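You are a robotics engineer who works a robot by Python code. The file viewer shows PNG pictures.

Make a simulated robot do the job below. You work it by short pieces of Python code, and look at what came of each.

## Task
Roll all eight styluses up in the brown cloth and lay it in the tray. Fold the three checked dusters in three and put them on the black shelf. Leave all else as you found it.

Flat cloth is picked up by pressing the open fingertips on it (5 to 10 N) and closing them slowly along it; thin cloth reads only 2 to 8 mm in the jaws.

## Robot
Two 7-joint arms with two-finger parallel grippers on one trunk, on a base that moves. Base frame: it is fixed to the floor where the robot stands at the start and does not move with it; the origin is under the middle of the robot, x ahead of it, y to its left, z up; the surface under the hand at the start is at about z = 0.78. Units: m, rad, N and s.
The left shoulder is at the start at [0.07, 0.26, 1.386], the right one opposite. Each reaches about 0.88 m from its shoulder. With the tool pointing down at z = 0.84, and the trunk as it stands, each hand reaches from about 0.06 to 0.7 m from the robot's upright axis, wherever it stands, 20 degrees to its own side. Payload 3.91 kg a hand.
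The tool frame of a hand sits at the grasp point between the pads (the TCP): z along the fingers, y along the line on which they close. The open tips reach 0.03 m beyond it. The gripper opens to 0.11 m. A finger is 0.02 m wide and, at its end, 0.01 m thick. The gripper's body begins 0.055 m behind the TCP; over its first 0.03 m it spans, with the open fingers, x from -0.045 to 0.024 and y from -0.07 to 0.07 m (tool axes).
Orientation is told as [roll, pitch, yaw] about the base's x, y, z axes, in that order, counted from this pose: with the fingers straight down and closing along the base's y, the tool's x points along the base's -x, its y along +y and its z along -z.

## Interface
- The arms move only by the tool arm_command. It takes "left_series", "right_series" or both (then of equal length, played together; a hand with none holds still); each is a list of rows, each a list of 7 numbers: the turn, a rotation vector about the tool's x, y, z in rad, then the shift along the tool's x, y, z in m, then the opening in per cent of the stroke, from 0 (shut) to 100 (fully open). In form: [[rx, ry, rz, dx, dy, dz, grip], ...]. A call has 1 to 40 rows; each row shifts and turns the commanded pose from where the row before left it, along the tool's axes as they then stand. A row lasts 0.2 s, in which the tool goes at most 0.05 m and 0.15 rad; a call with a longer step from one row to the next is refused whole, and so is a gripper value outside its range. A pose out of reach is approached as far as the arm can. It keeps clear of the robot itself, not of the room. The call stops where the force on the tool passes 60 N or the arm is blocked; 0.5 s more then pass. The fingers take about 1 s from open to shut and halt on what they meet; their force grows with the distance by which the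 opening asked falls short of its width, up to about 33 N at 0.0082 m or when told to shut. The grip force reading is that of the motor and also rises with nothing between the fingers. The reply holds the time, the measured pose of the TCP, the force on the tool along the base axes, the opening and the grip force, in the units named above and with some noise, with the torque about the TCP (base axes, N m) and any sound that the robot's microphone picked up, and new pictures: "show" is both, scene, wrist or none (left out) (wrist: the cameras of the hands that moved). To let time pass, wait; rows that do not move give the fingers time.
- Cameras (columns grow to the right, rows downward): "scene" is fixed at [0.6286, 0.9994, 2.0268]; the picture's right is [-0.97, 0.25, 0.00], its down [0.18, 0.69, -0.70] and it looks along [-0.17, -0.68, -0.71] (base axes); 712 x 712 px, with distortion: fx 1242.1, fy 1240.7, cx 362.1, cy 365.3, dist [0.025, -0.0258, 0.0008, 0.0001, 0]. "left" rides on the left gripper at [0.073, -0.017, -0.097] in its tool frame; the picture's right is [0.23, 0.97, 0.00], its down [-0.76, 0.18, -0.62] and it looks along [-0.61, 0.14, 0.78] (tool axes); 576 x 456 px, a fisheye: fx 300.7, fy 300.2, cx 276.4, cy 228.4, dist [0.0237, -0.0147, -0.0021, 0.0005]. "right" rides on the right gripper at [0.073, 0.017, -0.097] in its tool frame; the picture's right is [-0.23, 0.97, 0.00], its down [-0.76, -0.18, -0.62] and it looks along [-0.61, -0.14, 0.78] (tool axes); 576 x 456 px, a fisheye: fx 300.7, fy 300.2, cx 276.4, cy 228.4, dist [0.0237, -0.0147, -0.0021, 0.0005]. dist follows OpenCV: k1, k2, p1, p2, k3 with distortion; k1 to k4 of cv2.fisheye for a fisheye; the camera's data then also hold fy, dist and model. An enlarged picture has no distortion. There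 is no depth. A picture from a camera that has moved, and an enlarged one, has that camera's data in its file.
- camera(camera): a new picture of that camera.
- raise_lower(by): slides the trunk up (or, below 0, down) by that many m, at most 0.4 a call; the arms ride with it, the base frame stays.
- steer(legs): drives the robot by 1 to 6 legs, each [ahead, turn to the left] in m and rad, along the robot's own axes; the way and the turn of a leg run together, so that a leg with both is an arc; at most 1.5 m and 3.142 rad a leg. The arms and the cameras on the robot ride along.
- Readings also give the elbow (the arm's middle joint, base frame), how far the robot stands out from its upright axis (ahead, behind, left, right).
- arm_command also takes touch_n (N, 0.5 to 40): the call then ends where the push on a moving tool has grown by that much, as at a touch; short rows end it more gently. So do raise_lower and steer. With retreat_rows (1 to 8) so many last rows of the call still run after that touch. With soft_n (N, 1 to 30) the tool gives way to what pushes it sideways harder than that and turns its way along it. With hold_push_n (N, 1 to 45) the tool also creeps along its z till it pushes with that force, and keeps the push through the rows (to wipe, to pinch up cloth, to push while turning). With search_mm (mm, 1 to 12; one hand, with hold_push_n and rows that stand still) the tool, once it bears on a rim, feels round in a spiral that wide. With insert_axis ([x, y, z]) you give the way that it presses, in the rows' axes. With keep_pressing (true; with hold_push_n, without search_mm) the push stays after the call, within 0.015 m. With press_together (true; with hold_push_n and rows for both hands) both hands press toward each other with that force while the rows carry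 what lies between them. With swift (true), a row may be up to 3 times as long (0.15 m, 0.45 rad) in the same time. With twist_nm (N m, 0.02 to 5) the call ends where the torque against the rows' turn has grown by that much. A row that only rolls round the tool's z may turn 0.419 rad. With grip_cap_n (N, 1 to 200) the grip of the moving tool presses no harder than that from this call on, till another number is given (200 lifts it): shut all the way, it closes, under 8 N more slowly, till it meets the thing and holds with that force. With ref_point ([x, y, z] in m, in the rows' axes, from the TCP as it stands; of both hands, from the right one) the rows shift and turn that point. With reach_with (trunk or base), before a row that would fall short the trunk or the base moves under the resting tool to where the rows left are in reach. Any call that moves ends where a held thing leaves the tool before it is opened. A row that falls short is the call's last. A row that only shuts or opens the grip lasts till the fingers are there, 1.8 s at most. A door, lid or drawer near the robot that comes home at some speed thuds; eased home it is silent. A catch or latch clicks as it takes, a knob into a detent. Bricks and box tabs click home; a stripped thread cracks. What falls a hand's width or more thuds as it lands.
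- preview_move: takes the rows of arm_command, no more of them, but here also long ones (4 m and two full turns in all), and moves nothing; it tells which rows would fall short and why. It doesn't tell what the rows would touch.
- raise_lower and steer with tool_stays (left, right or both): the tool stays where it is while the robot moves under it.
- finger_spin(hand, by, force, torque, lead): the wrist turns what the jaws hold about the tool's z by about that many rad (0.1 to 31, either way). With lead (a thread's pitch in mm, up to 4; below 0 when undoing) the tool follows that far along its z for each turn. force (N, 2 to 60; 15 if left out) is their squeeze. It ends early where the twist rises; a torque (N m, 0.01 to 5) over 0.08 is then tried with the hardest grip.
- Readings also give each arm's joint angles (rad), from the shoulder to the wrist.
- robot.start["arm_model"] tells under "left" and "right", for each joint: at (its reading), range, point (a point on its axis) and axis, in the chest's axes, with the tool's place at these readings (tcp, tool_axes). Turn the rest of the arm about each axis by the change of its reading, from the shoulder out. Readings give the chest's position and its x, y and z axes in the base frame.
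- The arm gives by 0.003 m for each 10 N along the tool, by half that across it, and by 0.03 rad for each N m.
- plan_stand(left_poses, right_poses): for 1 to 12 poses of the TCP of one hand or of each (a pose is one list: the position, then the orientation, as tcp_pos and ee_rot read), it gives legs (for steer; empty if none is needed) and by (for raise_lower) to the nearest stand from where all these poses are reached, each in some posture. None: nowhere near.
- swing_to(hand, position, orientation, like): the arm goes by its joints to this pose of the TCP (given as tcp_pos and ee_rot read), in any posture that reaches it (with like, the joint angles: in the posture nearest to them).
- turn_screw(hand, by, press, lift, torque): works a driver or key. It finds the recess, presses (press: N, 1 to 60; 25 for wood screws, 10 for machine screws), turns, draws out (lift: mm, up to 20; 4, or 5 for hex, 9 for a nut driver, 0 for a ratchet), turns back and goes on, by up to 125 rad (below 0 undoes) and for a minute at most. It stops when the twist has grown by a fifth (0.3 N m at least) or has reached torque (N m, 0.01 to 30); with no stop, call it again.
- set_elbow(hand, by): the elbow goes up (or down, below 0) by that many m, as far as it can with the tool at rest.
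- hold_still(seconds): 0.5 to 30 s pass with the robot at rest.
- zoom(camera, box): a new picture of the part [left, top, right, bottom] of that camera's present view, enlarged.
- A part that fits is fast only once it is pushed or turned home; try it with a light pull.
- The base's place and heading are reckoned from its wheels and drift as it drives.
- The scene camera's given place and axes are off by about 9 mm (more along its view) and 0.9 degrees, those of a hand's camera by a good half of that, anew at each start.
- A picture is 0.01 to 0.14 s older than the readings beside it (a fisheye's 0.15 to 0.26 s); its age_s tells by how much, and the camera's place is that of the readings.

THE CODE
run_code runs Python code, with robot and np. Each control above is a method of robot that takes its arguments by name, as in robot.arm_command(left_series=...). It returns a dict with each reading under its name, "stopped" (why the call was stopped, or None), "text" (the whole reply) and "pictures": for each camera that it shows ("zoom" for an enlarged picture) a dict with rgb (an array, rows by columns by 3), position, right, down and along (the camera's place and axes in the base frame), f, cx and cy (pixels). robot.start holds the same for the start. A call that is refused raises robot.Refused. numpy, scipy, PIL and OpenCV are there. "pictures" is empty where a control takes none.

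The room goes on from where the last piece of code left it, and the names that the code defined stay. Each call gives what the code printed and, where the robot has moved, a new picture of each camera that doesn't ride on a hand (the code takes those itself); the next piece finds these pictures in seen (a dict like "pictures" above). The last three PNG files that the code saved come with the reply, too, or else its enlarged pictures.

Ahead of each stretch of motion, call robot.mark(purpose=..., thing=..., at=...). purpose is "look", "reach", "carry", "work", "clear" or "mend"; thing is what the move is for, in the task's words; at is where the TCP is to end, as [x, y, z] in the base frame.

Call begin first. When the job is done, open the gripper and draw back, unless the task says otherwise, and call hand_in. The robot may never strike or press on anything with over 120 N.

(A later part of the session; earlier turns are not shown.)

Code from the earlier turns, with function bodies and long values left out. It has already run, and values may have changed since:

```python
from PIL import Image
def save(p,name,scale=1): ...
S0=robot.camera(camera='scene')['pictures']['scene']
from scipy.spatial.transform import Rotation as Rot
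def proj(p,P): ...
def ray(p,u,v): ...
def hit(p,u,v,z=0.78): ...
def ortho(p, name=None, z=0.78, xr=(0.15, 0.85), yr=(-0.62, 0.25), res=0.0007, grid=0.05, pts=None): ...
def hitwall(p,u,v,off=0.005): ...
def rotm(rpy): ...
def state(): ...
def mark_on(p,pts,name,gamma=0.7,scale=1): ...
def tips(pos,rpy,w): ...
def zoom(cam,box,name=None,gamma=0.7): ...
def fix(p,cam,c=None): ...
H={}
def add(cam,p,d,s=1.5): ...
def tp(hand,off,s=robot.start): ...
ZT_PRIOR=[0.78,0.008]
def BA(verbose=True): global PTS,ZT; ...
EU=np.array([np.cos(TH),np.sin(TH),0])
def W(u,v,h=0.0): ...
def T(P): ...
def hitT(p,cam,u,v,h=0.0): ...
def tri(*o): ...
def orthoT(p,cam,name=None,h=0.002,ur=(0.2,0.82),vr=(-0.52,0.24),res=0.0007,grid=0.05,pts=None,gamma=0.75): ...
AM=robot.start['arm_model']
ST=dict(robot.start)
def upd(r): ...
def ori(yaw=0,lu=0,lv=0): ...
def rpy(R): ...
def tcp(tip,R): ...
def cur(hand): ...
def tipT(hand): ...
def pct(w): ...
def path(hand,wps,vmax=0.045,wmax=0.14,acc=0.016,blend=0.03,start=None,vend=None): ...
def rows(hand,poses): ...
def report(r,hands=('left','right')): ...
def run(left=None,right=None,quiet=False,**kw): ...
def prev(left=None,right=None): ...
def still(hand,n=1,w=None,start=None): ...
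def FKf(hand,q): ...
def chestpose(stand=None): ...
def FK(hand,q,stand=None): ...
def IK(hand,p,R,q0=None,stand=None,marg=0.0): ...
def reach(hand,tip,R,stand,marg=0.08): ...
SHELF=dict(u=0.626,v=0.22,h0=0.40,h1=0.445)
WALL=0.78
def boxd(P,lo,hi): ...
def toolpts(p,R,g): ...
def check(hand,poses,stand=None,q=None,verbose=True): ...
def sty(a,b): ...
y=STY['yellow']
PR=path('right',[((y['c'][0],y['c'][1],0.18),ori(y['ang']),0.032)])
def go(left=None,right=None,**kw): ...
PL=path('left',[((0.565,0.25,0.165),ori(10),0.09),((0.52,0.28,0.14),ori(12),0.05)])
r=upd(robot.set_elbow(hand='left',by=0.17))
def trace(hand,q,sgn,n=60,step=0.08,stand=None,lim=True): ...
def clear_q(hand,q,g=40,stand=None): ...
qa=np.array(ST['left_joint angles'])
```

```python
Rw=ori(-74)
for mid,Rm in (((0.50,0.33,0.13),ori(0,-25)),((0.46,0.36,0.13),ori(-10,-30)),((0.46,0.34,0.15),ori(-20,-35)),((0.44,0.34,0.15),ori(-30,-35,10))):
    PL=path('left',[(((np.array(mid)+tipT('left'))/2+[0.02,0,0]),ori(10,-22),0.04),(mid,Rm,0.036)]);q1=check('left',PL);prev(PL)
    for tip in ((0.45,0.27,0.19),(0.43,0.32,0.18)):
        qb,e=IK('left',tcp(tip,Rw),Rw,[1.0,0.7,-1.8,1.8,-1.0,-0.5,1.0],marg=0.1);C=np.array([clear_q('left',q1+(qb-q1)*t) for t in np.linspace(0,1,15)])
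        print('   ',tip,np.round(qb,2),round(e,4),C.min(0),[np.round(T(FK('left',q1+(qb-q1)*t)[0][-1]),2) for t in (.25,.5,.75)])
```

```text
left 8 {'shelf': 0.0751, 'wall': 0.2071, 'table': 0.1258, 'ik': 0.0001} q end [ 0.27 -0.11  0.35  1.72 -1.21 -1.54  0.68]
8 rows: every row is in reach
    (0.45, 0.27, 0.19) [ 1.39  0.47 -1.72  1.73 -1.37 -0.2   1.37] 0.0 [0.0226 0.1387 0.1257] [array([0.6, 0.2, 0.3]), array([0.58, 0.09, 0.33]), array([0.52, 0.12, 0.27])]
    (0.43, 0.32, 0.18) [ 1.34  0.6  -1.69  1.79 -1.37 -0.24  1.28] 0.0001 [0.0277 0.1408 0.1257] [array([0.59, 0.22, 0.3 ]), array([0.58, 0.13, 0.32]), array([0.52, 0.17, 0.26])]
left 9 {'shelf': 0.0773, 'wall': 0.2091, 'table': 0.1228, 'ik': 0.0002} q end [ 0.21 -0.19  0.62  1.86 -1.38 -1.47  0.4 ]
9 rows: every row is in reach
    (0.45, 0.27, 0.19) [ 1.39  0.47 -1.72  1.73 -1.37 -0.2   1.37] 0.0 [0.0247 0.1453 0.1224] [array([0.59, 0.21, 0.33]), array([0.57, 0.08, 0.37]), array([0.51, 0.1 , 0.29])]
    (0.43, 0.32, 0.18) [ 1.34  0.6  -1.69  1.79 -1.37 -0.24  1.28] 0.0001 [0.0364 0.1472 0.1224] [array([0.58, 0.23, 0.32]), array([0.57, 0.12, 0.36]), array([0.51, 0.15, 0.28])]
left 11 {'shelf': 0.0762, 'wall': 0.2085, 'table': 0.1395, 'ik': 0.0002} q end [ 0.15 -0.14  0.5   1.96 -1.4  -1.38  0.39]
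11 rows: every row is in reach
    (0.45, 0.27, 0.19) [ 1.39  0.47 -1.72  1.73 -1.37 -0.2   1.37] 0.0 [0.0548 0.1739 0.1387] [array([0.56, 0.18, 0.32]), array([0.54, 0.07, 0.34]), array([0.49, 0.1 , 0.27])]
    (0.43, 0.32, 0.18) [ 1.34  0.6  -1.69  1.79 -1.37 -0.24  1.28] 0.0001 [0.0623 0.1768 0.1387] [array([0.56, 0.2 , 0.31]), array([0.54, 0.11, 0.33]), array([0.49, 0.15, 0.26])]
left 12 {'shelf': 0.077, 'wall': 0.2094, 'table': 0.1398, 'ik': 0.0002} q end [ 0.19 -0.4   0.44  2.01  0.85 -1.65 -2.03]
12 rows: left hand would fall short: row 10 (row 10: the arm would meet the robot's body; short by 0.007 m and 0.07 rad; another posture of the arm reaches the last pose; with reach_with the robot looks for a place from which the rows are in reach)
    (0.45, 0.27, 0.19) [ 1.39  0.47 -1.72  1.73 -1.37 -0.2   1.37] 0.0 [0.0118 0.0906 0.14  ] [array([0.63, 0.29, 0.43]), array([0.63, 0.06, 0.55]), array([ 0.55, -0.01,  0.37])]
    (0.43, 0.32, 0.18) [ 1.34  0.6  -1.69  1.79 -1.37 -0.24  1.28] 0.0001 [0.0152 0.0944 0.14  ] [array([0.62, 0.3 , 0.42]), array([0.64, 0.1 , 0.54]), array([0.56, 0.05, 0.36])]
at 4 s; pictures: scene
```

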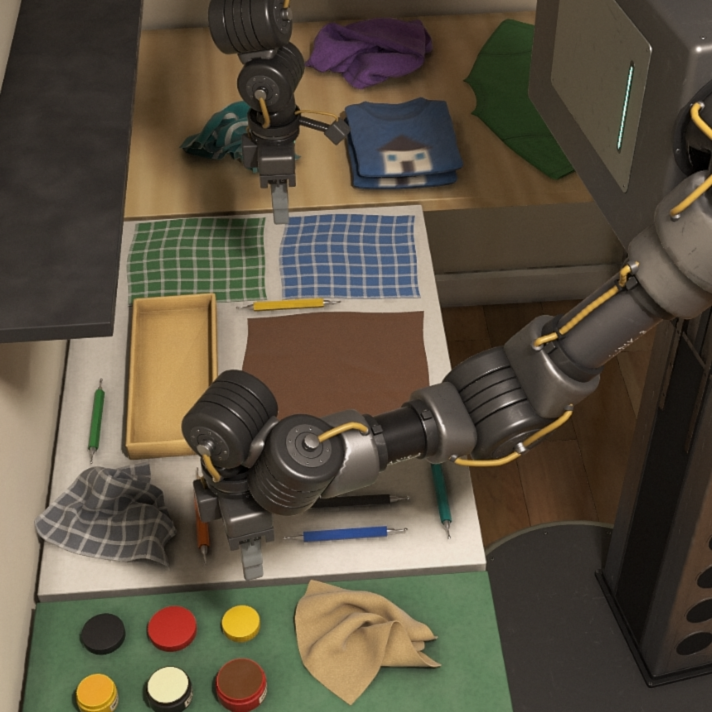

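```python
mid,Rm=(0.46,0.34,0.15),ori(-20,-35)
PL=path('left',[(((np.array(mid)+tipT('left'))/2+[0.02,0,0]),ori(10,-22),0.04),(mid,Rm,0.036)])
robot.mark(purpose='reach',thing='red stylus',at=list(tcp((0.44,0.30,0.18),Rw)))
r=go(PL)
q1=np.array(ST['left_joint angles']);tip=(0.44,0.30,0.18)
for q0 in ([1.0,0.7,-1.8,1.8,-1.0,-0.5,1.0],q1):
    qb,e=IK('left',tcp(tip,Rw),Rw,q0,marg=0.1);C=np.array([clear_q('left',q1+(qb-q1)*t) for t in np.linspace(0,1,15)])
    print('   ',tip,np.round(qb,2),round(e,4),C.min(0),[np.round(T(FK('left',q1+(qb-q1)*t)[0][-1]),2) for t in (.25,.5,.75)])
```

```text
left tip [0.4599 0.3407 0.1504] rpy [ 13.3 -32.7 -23.7] F [-0.1, 0.1, -0.2] w 0.0351 gf 0.0 q [ 0.15 -0.19  0.55  1.96 -1.35 -1.4   0.28] elb [0.12 0.23 0.24]
t 8.4 chest 1.3866 ["left joints allow a turn about the tool's z of: [4.363, 0.0]"]
    (0.44, 0.3, 0.18) [ 1.35  0.54 -1.7   1.75 -1.37 -0.23  1.3 ] 0.0 [0.0438 0.1678 0.139 ] [array([0.57, 0.2 , 0.33]), array([0.55, 0.09, 0.35]), array([0.5 , 0.12, 0.27])]
    (0.44, 0.3, 0.18) [ 0.18 -0.08 -0.    1.9  -0.18 -1.91 -1.29] 0.047 [0.1764 0.2817 0.139 ] [array([0.46, 0.34, 0.18]), array([0.46, 0.34, 0.18]), array([0.45, 0.32, 0.18])]
at 8 s; pictures: scene
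```

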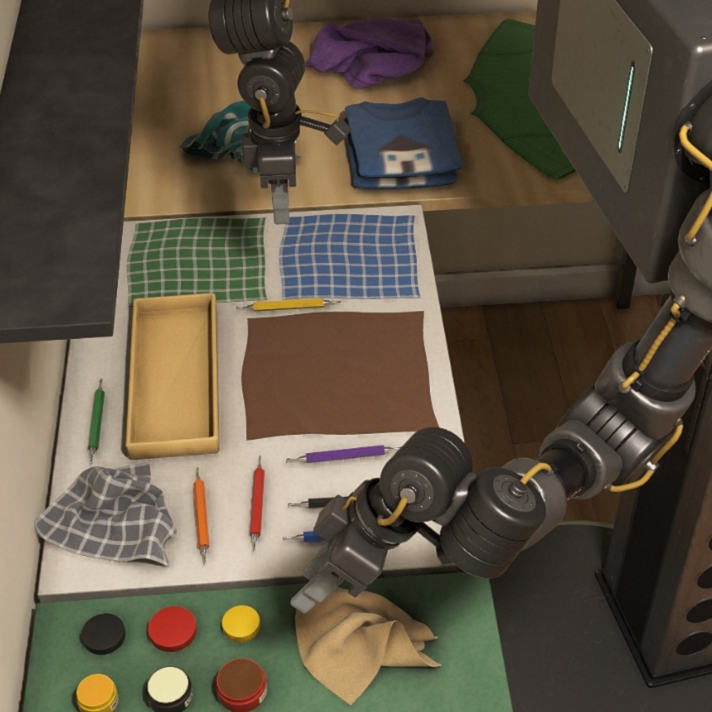

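```python
S1=seen['scene']
tip=(0.41,0.31,0.185)
qb,e=IK('left',tcp(tip,Rw),Rw,[1.0,0.7,-1.8,1.8,-1.0,-0.5,1.0],marg=0.15);C=np.array([clear_q('left',q1+(qb-q1)*t) for t in np.linspace(0,1,15)]);print(qb,C.min(0))
r=upd(robot.swing_to(hand='left',position=[float(x) for x in tcp(tip,Rw)],orientation=[float(x) for x in rpy(Rw)],like=[float(x) for x in qb]));report(r)
```

```text
[ 1.3997  0.6002 -1.7873  1.8898 -1.3154 -0.2311  1.3801] [0.0273 0.1682 0.139 ]
left tip [0.4097 0.3098 0.1848] rpy [  0.1  -0.3 -73.9] F [-0.1, -0.1, 0.1] w 0.0351 gf 0.0 q [ 1.42  0.6  -1.81  1.9  -1.29 -0.23  1.39] elb [0.31 0.51 0.55]
right tip [ 0.4628 -0.2687  0.1795] rpy [-0.2  0.1 -0.7] F [0.1, -0.1, 0.0] w 0.0315 gf 0.0 q [ 1.39  0.92 -1.84  2.04 -1.25 -0.28  2.84] elb [ 0.41 -0.48  0.55]
t 12.5 chest 1.3861 []
at 12 s; pictures: scene
```

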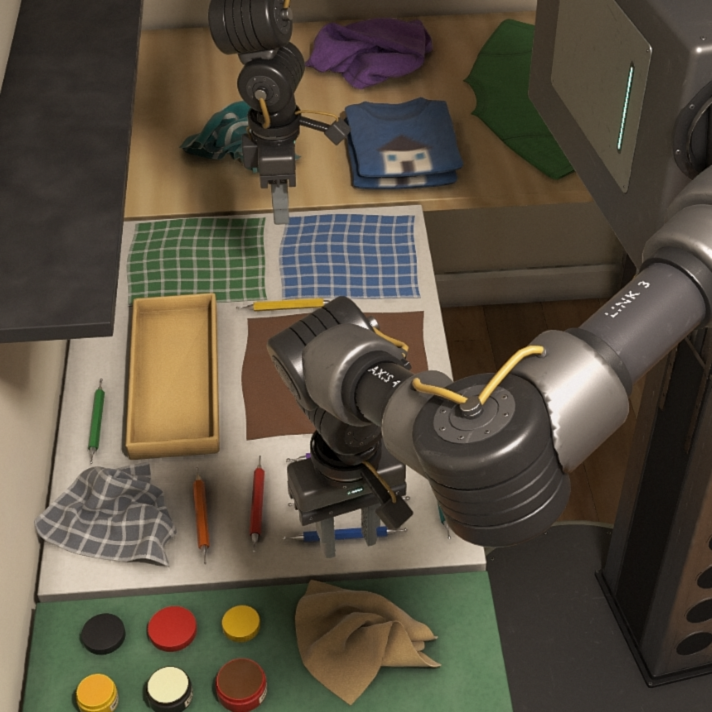

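```python
def cam(c,name=None,scale=2,gamma=0.75):
    p=robot.camera(camera=c)['pictures'][c]
    if name: Image.fromarray((255*(p['rgb']/255.)**gamma).astype(np.uint8)).resize((p['rgb'].shape[1]*scale,p['rgb'].shape[0]*scale),Image.BICUBIC).save(name)
    return p
R1=cam('right');L1=cam('left')
robot.mark(purpose='reach',thing='yellow stylus',at=list(tcp((y['c'][0],y['c'][1],0.0025),ori(0))))
r=upd(robot.raise_lower(by=-0.11));report(r)
R2=cam('right');L2=cam('left')
orthoT(R2,'right','or.png',h=0.006,ur=(0.36,0.60),vr=(-0.40,-0.14),res=0.0004,grid=0.02,pts=[T(PTS['yelF']),T(PTS['yelN']),T(PTS['brFR'])])
orthoT(L1,'left','ol.png',h=0.006,ur=(0.2,0.8),vr=(-0.2,0.25),res=0.0007,pts=[T(v) for v in PTS.values()])
orthoT(S1,'scene','os.png',h=0.002,pts=[T(v) for v in PTS.values()]);
```

```text
left tip [0.4101 0.3099 0.0755] rpy [  0.1  -0.3 -74. ] F [-0.1, 0.1, -0.2] w 0.0351 gf 0.0 q [ 1.42  0.6  -1.82  1.9  -1.29 -0.22  1.39] elb [0.31 0.51 0.44]
right tip [ 0.4623 -0.2687  0.0702] rpy [-0.2  0.1 -0.7] F [0.3, -0.2, 0.0] w 0.0315 gf 0.1 q [ 1.4   0.92 -1.85  2.04 -1.25 -0.27  2.84] elb [ 0.41 -0.48  0.44]
t 14.5 chest 1.2752 []
at 14 s; pictures: scene, or.png, ol.png, os.png
```

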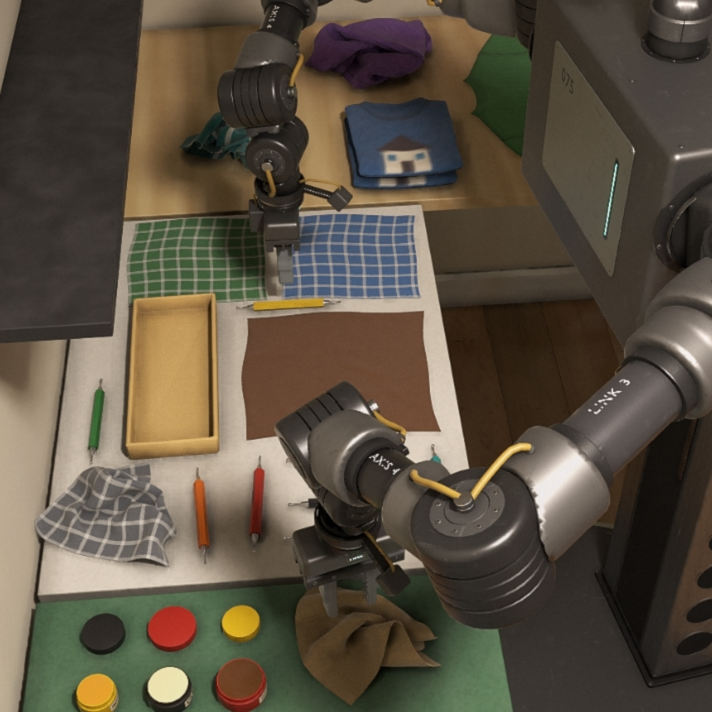

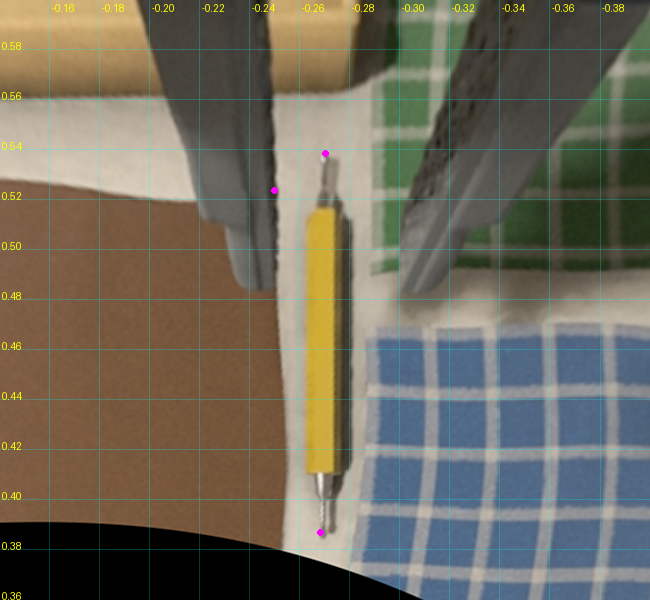

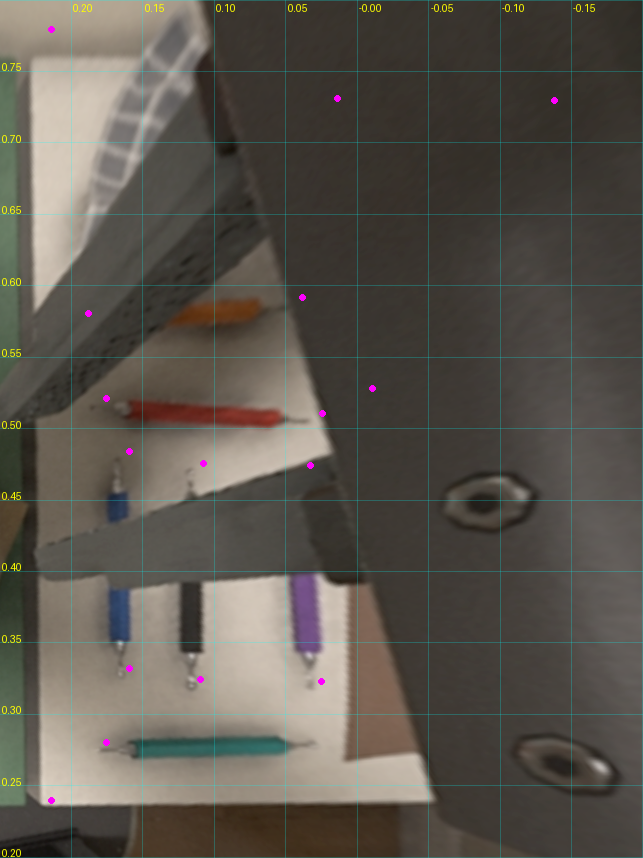

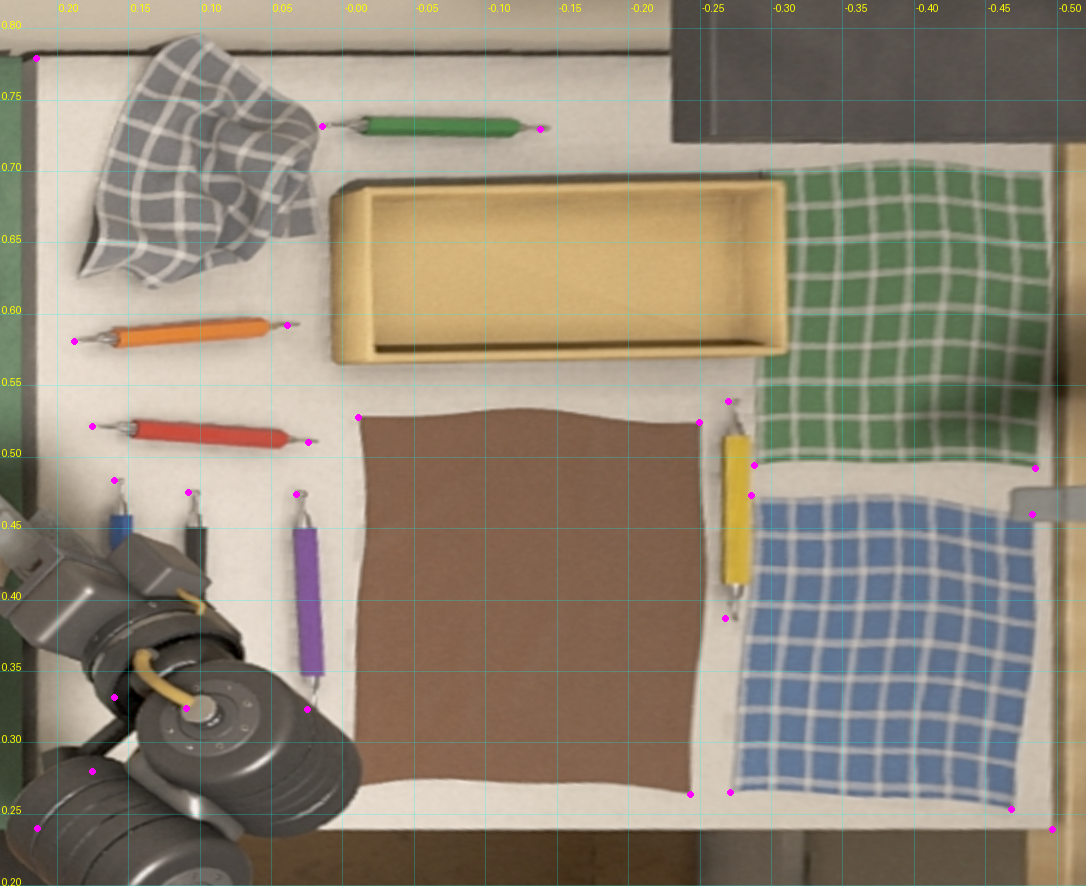

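```python
def addO(camn,p,d,h,ur1,vr1,res,s=1.0):
    q=fix(p,camn);add(camn,p,{k:tuple(proj(q,W(ur1-r_*res,vr1-c_*res,h))) for k,(c_,r_) in d.items()},s)
addO('left',L1,dict(tealL=(103,750),tealR=(312,744),blkN=(191,684),bluN=(121,674),purN=(310,686),redR=(307,421),tabNL=(41,803),tabFL=(32,58),brNL=(345,761)),0.006,0.8,0.25,0.0007,0.8)
addO('right',R2,dict(yelF=(324,158),yelN=(323,532)),0.006,0.60,-0.14,0.0004,1.0)
H['tealR']=0.006;H['brNL']=0.0015
def prev_pts(p,camn,name,scale=2):
    q=fix(p,camn);mark_on(q,list(PTS.values()),name,scale=scale)
add('scene',seen['scene'],dict(brNL=(439.5,431)),1.0)
BA()
for k,v in PTS.items(): print(k,T(v))
prev_pts(L2,'left','l.png');prev_pts(R1,'right','r.png')
```

```text
scene ltip [  1.8238 -15.4186]
scene rtip [ 5.1525 -9.6333]
left l1 [-2.7059 -2.3898]
left l2 [-3.1679 -1.3519]
{'scene': array([-0.0041, -0.0083,  0.008 ,  0.0037, -0.0025, -0.0182]), 'left': array([-0.0049,  0.0036,  0.009 , -0.0014, -0.0011, -0.0014]), 'right': array([-0.0108, -0.0067,  0.0069, -0.0034,  0.0011,  0.0056])} zt 0.7765592275183958 0.0013959724704208987 cost 24.740634894655948 200
bdFL [ 0.4729 -0.2864  0.0017]
bdFR [ 0.46   -0.4848  0.0015]
bdNL [ 0.2633 -0.2721  0.0015]
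bdNR [ 0.2516 -0.4699  0.0015]
blkF [0.4753 0.1098 0.0063]
blkN [0.3222 0.1117 0.006 ]
bluF [0.4838 0.162  0.006 ]
bluN [0.3299 0.1621 0.006 ]
brFL [ 0.5282 -0.0095  0.0017]
brFR [ 0.5242 -0.25    0.0016]
brNL [ 0.2666 -0.003   0.0015]
brNR [ 0.2616 -0.2439  0.0015]
gdNL [ 0.4944 -0.2888  0.0014]
gdNR [ 0.4924 -0.4869  0.0015]
grL [0.7336 0.0155 0.006 ]
grR [ 0.7315 -0.1378  0.0058]
orL [0.5815 0.1909 0.0057]
orR [0.5925 0.0402 0.006 ]
purF [0.474  0.0344 0.0059]
purN [0.321  0.0266 0.006 ]
redL [0.5214 0.178  0.0058]
redR [0.5104 0.026  0.0066]
tabFL [0.7821 0.2186 0.0001]
tabNL [0.2365 0.2167 0.    ]
tabNR [ 0.2374 -0.4984  0.    ]
tealL [0.2769 0.1769 0.006 ]
tealR [0.2798 0.0265 0.006 ]
yelF [ 0.5391 -0.2701  0.0058]
yelN [ 0.3869 -0.2694  0.0059]
at 14 s; pictures: l.png, r.png
```

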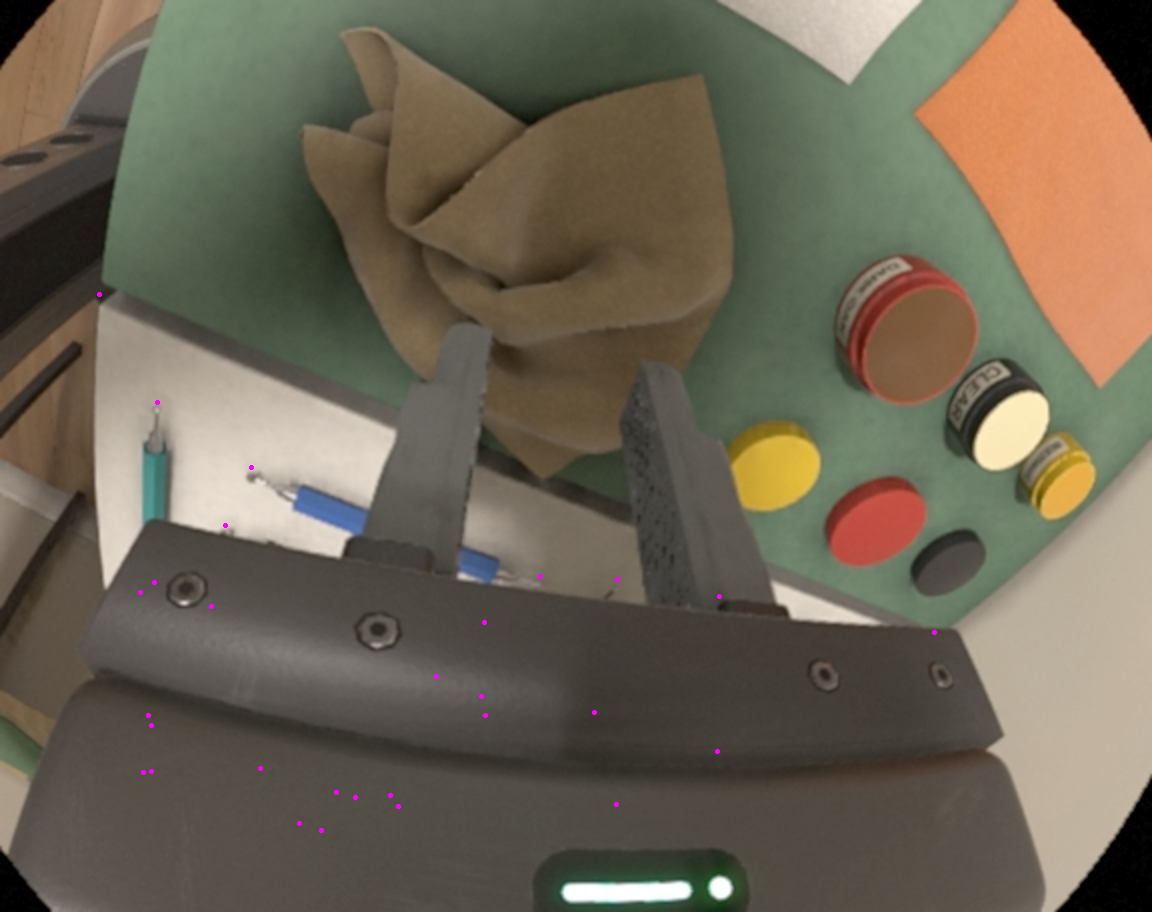

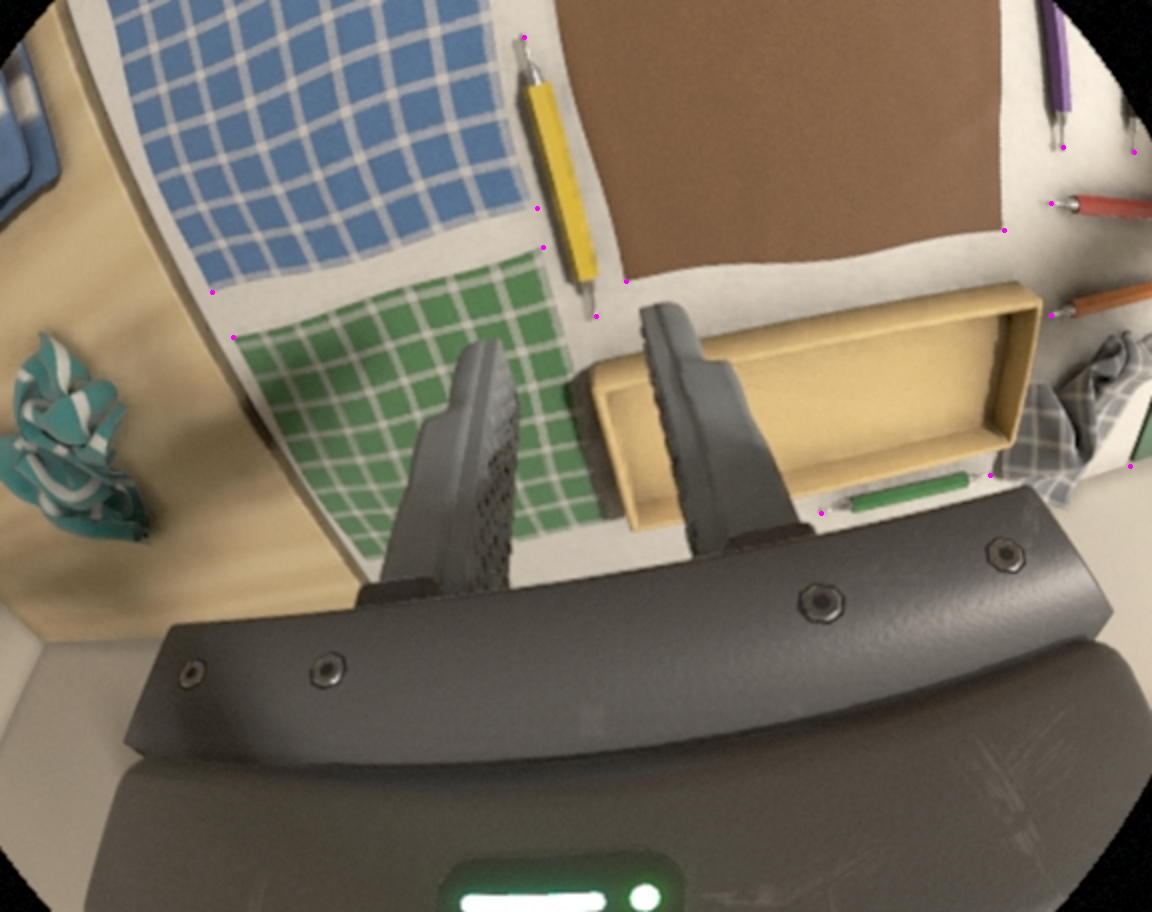

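```python
ZT=0.7785
yc=(0.463,-0.2693)
P1=path('right',[((yc[0],yc[1],0.009),ori(-0.4),0.021)])
r=go(None,P1)
P2=path('right',[((yc[0],yc[1],-0.006),ori(-0.4),0.021)],vmax=0.002)
r=go(None,P2,touch_n=2.5)
print(r['text'])
```

```text
right tip [ 0.4638 -0.2687  0.0088] rpy [-0.1  0.  -0.6] F [-0.1, 0.0, 0.1] w 0.0213 gf 0.1 q [ 1.26  0.89 -1.86  1.9  -1.12 -0.35  2.72] elb [ 0.4  -0.47  0.41]
t 15.8 chest 1.2752 ["right joints allow a turn about the tool's z of: [0.349, -5.76]"]
STOPPED: stopped in row 5 (right hand): the force on the tool changed by as much as was asked; the commanded pose now lies on the row's line, as far along as the tool got
right tip [ 0.4629 -0.2695  0.0031] rpy [ 0.   0.  -0.5] F [-0.1, 0.0, 0.9] w 0.0213 gf 0.2 q [ 1.24  0.88 -1.86  1.88 -1.11 -0.36  2.7 ] elb [ 0.4  -0.47  0.4 ]
t 17.3 chest 1.2752 ["right joints allow a turn about the tool's z of: [0.349, -5.76]", "stopped in row 5 (right hand): the force on the tool changed by as much as was asked; the commanded pose now lies on the row's line, as far along as the tool got"]
time_s: 17.3
left_tcp_pos: [0.4576, 0.2341, 0.8841]
left_ee_rot: [0.002, -0.005, -1.466]
left_contact_force: [0.0, 0.1, -0.1]
left_torque: [-0.01, 0.0, 0.0]
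left_grip_width: 0.0351
left_grip_force: 0.0
left_joint angles: [1.421, 0.602, -1.817, 1.899, -1.29, -0.223, 1.384]
left_elbow: [0.394, 0.449, 1.218]
right_tcp_pos: [0.4091, -0.3458, 0.8116]
right_ee_rot: [0.0, 0.0, -0.183]
right_contact_force: [-0.1, 0.0, 0.9]
right_torque: [-0.01, -0.01, 0.0]
right_grip_width: 0.0213
right_grip_force: 0.2
right_joint angles: [1.244, 0.885, -1.861, 1.885, -1.107, -0.358, 2.702]
right_elbow: [0.316, -0.534, 1.183]
right joints allow a turn about the tool's z of: [0.349, -5.76]
trunk travel left (down, up): [-0.785, 0.155]
robot x, y, heading: [-0.003, 0.0021, -0.004]
stands out: [0.53, 0.28, 0.52, 0.61]
chest position: [-0.0, 0.0001, 1.2752]
chest axes: [[1.0, 0.0, 0.0], [0.0, 1.0, 0.0], [0.0, 0.0, 1.0]]
stopped in row 5 (right hand): the force on the tool changed by as much as was asked; the commanded pose now lies on the row's line, as far along as the tool got
at 17 s; pictures: scene
```

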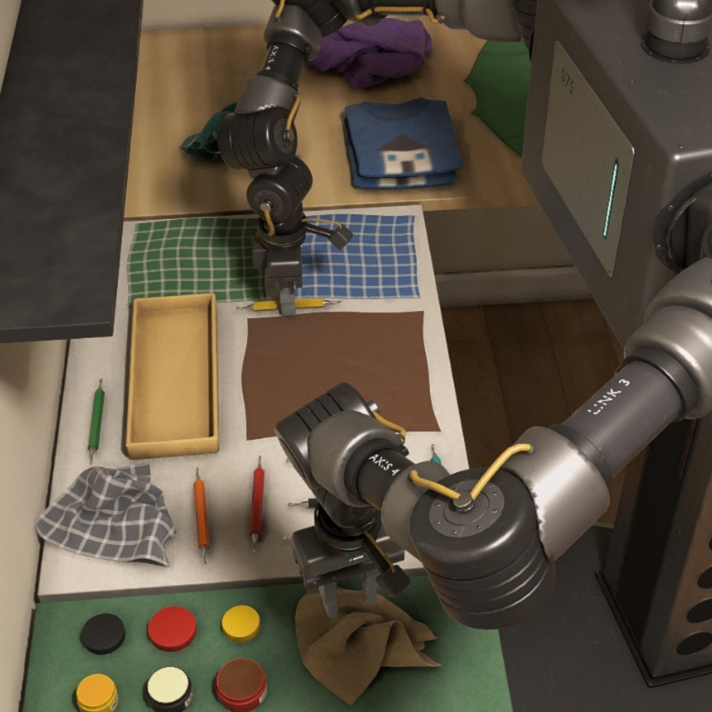

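```python
ZT=0.780
R3=cam('right','r.png')
P1=path('right',[((yc[0],yc[1],0.003),ori(-0.4),0.021)])
P1+=still('right',1,0.0,P1[-1])
r=go(None,P1,grip_cap_n=15)
R4=cam('right','r2.png')
```

```text
right tip [ 0.4634 -0.2688  0.0024] rpy [-0.1  0.  -0.1] F [-0.2, -0.1, 0.6] w 0.0133 gf 13.8 q [ 1.25  0.88 -1.86  1.89 -1.11 -0.36  2.7 ] elb [ 0.4  -0.47  0.4 ]
t 18.4 chest 1.2752 ["right joints allow a turn about the tool's z of: [0.349, -5.76]"]
at 18 s; pictures: scene, r.png, r2.png
```

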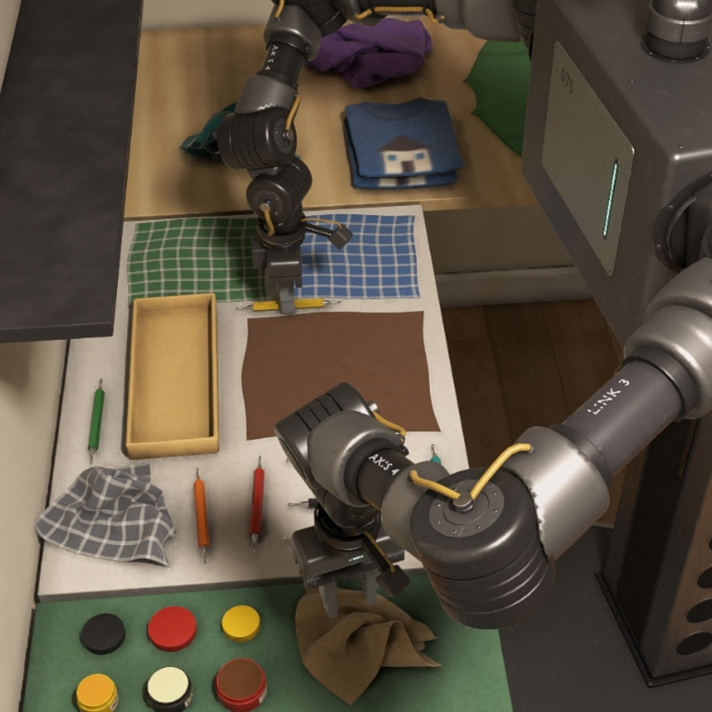

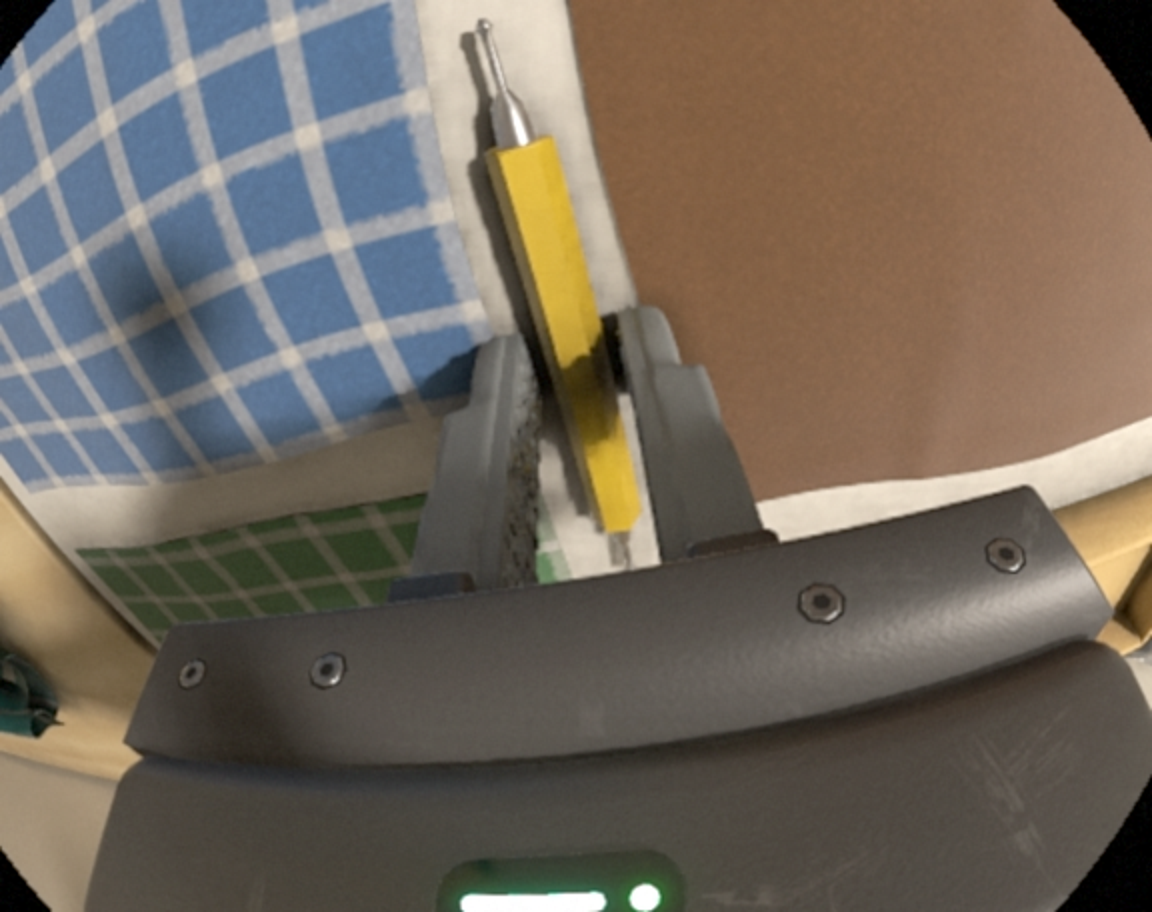

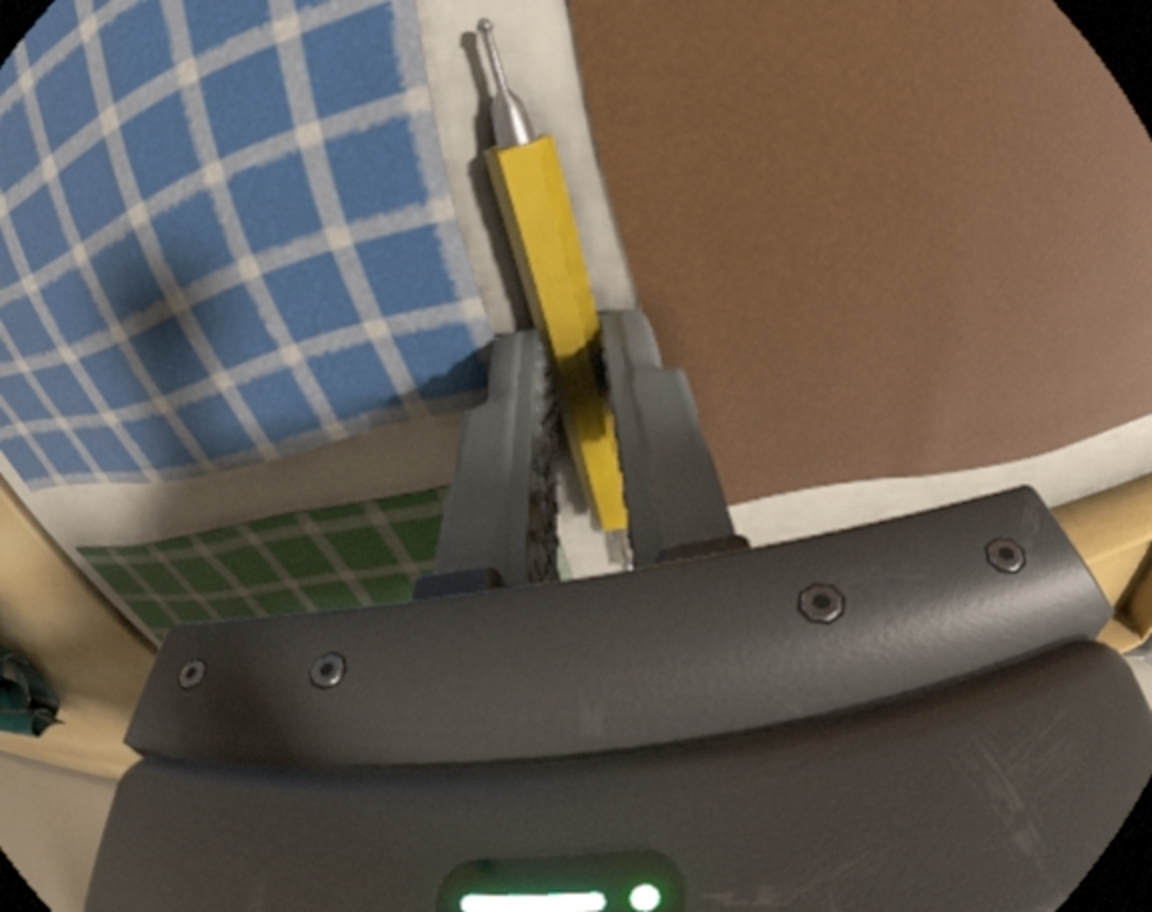

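```python
VC=-0.127
t0=tipT('right');dst=(0.354,VC,0.0046)
P1=path('right',[((t0[0],t0[1],0.045),ori(10),None),((dst[0],dst[1],0.04),ori(90),None),(dst,ori(90),None)],blend=0.025,wmax=0.145)
check('right',P1)
robot.mark(purpose='carry',thing='yellow stylus',at=list(tcp(dst,ori(90))))
r=go(None,P1)
R5=cam('right','r.png')
```

```text
right 15 {'shelf': 0.088, 'wall': 0.2325, 'table': 0.0046, 'ik': 0.0001} q end [ 1.23  0.46 -1.97  2.15 -1.27 -0.55  1.84]
right tip [ 0.3544 -0.1265  0.0058] rpy [ 0.1 -0.3 89.8] F [0.0, -0.1, 0.0] w 0.0133 gf 13.5 q [ 1.26  0.45 -2.01  2.15 -1.22 -0.54  1.84] elb [ 0.47 -0.32  0.38]
t 21.9 chest 1.2753 ["right joints allow a turn about the tool's z of: [1.047, -4.887]"]
at 22 s; pictures: scene, r.png
```

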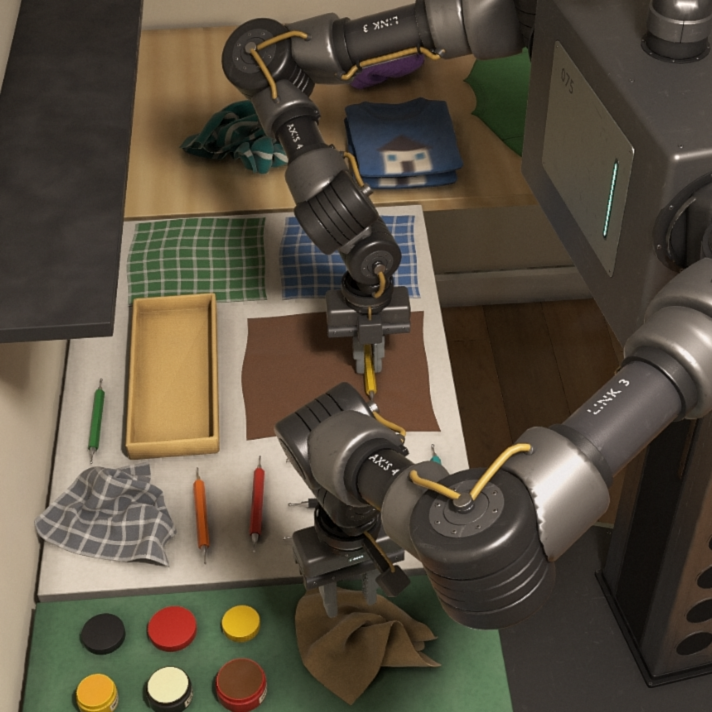

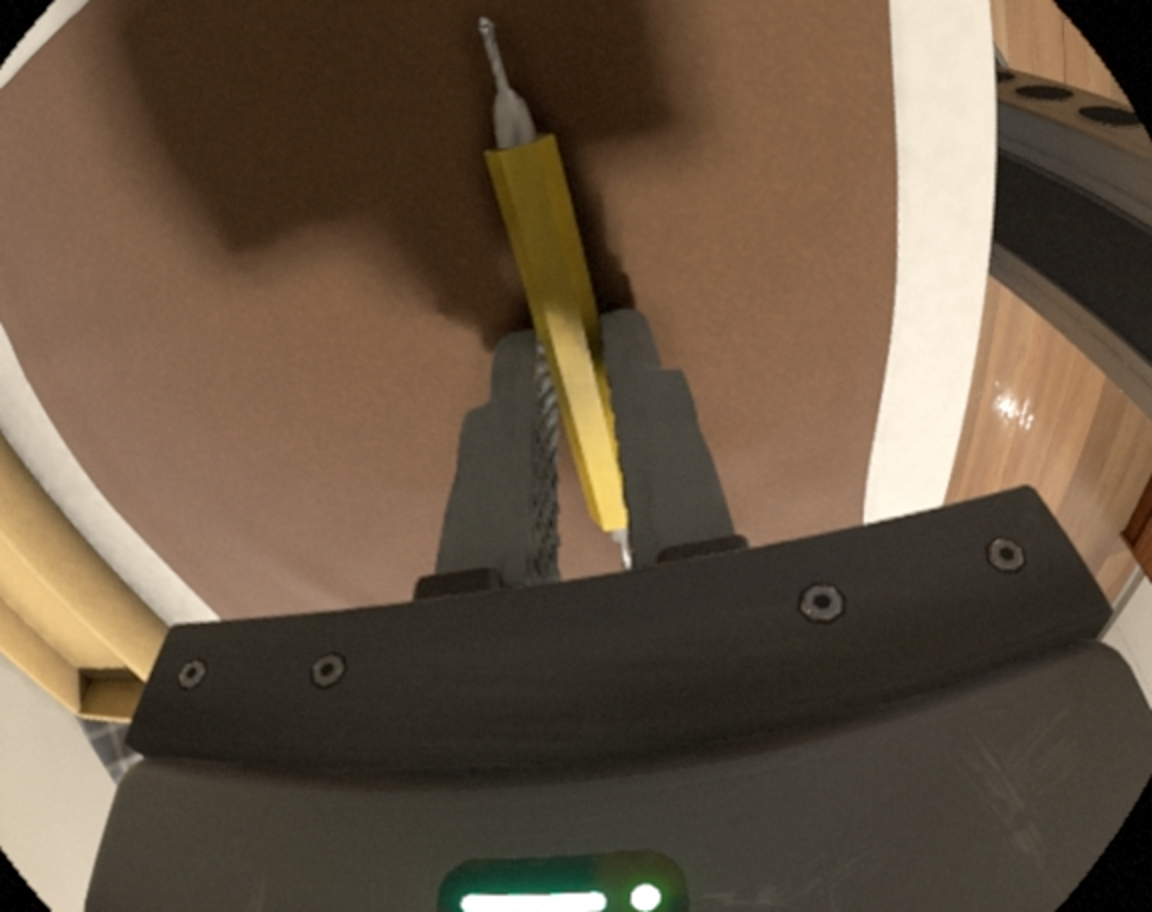

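```python
ZT_PRIOR[:]=[0.780,0.0005]
BA();print(T(PTS['grL']),T(PTS['grR']),T(PTS['tabFL']));ZT=0.780
t0=tipT('right')
P0=still('right',1,0.023)
P1=P0+path('right',[((t0[0],t0[1],0.05),None,None),((0.66,-0.07,0.06),ori(89.3,-14),0.024),((0.724,-0.062,0.04),ori(89.3,-10),0.024)],start=P0[-1],blend=0.03)
check('right',P1);prev(None,P1)
P2=path('right',[((0.7305,-0.062,0.003),ori(89.3,-9),0.024)],start=P1[-1]);check('right',P1+P2);prev(None,P1+P2);
```

```text
scene purF [-2.4266  1.8298]
left l1 [-4.6365 -3.1593]
left l2 [-4.8489 -2.3895]
right r1 [-3.1179 -0.0025]
{'scene': array([-0.0035, -0.0074,  0.0088,  0.0027, -0.0028, -0.0173]), 'left': array([-0.0069,  0.0022,  0.0089, -0.0008, -0.0008, -0.0033]), 'right': array([-0.0093, -0.0054,  0.0096, -0.0034,  0.0017,  0.004 ])} zt 0.7795291313966669 0.0007196289375185127 cost 27.220104986814253 200
[0.7326 0.0161 0.006 ] [ 0.7304 -0.1371  0.0058] [0.7811 0.2189 0.    ]
right 14 {'shelf': -0.0053, 'wall': 0.0163, 'table': 0.0057, 'ik': 0.0002} q end [ 1.39  0.04 -2.04  0.58 -1.02  0.16  0.85]
14 rows: every row is in reach
right 18 {'shelf': -0.0053, 'wall': 0.0082, 'table': -0.0001, 'ik': 0.0002} q end [ 1.28 -0.12 -2.5   0.26 -0.81  0.58  1.02]
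18 rows: every row is in reach
at 22 s; pictures: scene
```

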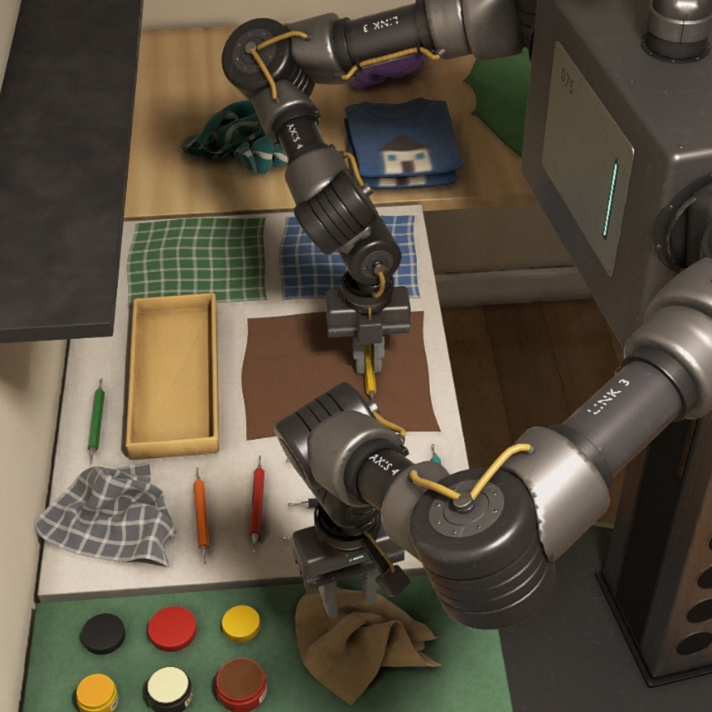

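```python
q=fix(S0,'scene')
for uw in (0.782,0.787):
  for (u,v) in [(21,0),(0,93)]:
    r_=ray(q,u,v);o=q['position'];t=(uw-o@EU)/(r_@EU);print(uw,T(o+t*r_))
print('wall foot',hitT(S0,'scene',(267/3.955),270+280/3.955,0.0),hitT(S0,'scene',(277/3.955),270+280/3.955,0.0))
for h in (0.42,0.43,0.44): print(h,hitT(S0,'scene',436/3.955,270+208/3.955,h),[hitT(S0,'scene',444/3.955,270+262/3.955,h-d) for d in (0.016,0.02)])
P1=P0+path('right',[((t0[0],t0[1],0.045),None,None),((0.56,-0.09,0.05),ori(89.3,-18),0.024),((0.69,-0.065,0.044),ori(89.3,-20),0.024),((0.727,-0.062,0.036),ori(89.3,-14),0.024)],start=P0[-1],blend=0.025)
qq=np.array(ST['right_joint angles'])
for p,R,g in P1:
    qq,e=IK('right',p,R,qq);P,_,_=FK('right',qq);print(np.round(T(p+0.03*R[:,2]),3),'j5',np.round(T(P[4]),3),'elb',np.round(T(P[3]),3),np.round(clear_q('right',qq,g),3))
```

```text
0.782 [ 0.782  -0.4074  0.4446]
0.782 [ 0.782  -0.1892  0.4445]
0.787 [ 0.787  -0.4297  0.4325]
0.787 [ 0.787  -0.2083  0.4324]
wall foot [ 0.7859 -0.2256  0.    ] [ 0.7822 -0.2253  0.    ]
0.42 [0.6321 0.1949 0.42  ] [array([0.6324, 0.1977, 0.404 ]), array([0.6333, 0.1935, 0.4   ])]
0.43 [0.6299 0.2057 0.43  ] [array([0.6302, 0.2083, 0.414 ]), array([0.6311, 0.204 , 0.41  ])]
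0.44 [0.6276 0.2165 0.44  ] [array([0.628 , 0.2188, 0.424 ]), array([0.6289, 0.2146, 0.42  ])]
[ 0.354 -0.127  0.006] j5 [ 0.394 -0.118  0.292] elb [ 0.465 -0.324  0.376] [0.092 0.245 0.006]
[ 0.354 -0.127  0.015] j5 [ 0.392 -0.117  0.302] elb [ 0.468 -0.323  0.383] [0.089 0.242 0.015]
[ 0.358 -0.126  0.038] j5 [ 0.391 -0.115  0.326] elb [ 0.474 -0.32   0.402] [0.082 0.236 0.038]
[ 0.395 -0.119  0.046] j5 [ 0.412 -0.11   0.336] elb [ 0.477 -0.32   0.415] [0.079 0.233 0.045]
[ 0.44  -0.111  0.047] j5 [ 0.438 -0.105  0.338] elb [ 0.479 -0.32   0.422] [0.077 0.231 0.045]
[ 0.484 -0.103  0.048] j5 [ 0.464 -0.1    0.338] elb [ 0.48  -0.316  0.426] [0.076 0.23  0.044]
[ 0.529 -0.096  0.049] j5 [ 0.49  -0.096  0.337] elb [ 0.482 -0.311  0.429] [0.074 0.22  0.044]
[ 0.572 -0.088  0.049] j5 [ 0.519 -0.092  0.334] elb [ 0.483 -0.303  0.43 ] [0.066 0.181 0.043]
[ 0.615 -0.079  0.047] j5 [ 0.552 -0.088  0.332] elb [ 0.485 -0.29   0.43 ] [0.04  0.14  0.041]
[ 0.655 -0.072  0.046] j5 [ 0.583 -0.082  0.33 ] elb [ 0.486 -0.272  0.428] [0.022 0.101 0.039]
[ 0.687 -0.066  0.043] j5 [ 0.608 -0.076  0.328] elb [ 0.487 -0.251  0.425] [0.014 0.069 0.037]
[ 0.709 -0.063  0.04 ] j5 [ 0.632 -0.071  0.327] elb [ 0.486 -0.227  0.421] [0.009 0.043 0.034]
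[ 0.722 -0.062  0.037] j5 [ 0.649 -0.065  0.326] elb [ 0.483 -0.204  0.416] [0.004 0.027 0.032]
[ 0.727 -0.062  0.036] j5 [ 0.655 -0.062  0.325] elb [ 0.481 -0.191  0.413] [0.004 0.02  0.031]
at 22 s; pictures: none, as the robot has not moved
```

```python
SHELF.update(u=0.627,h0=0.412,h1=0.44);WALL=0.784
robot.mark(purpose='reach',thing='green stylus',at=list(tcp((0.7305,-0.062,0.003),ori(89.3,-9))))
r=go(None,P1)
print(clear_q('right',np.array(ST['right_joint angles']),22))
R6=cam('right','r.png')
orthoT(R6,'right','or.png',h=0.006,ur=(0.66,0.80),vr=(-0.17,0.04),res=0.0003,grid=0.01,pts=[T(PTS['grR']),T(PTS['grL'])]);
```

```text
right tip [ 0.7265 -0.0625  0.0371] rpy [-14.3  -0.2  89.4] F [-0.4, 0.5, 0.2] w 0.0234 gf 0.0 q [ 1.4   0.11 -2.03  0.76 -0.96  0.02  0.94] elb [ 0.48 -0.19  0.42]
t 25.6 chest 1.2756 ["right joints allow a turn about the tool's z of: [5.585, -4.363]"]
[0.0144 0.0254 0.032 ]
at 26 s; pictures: scene, r.png, or.png
```

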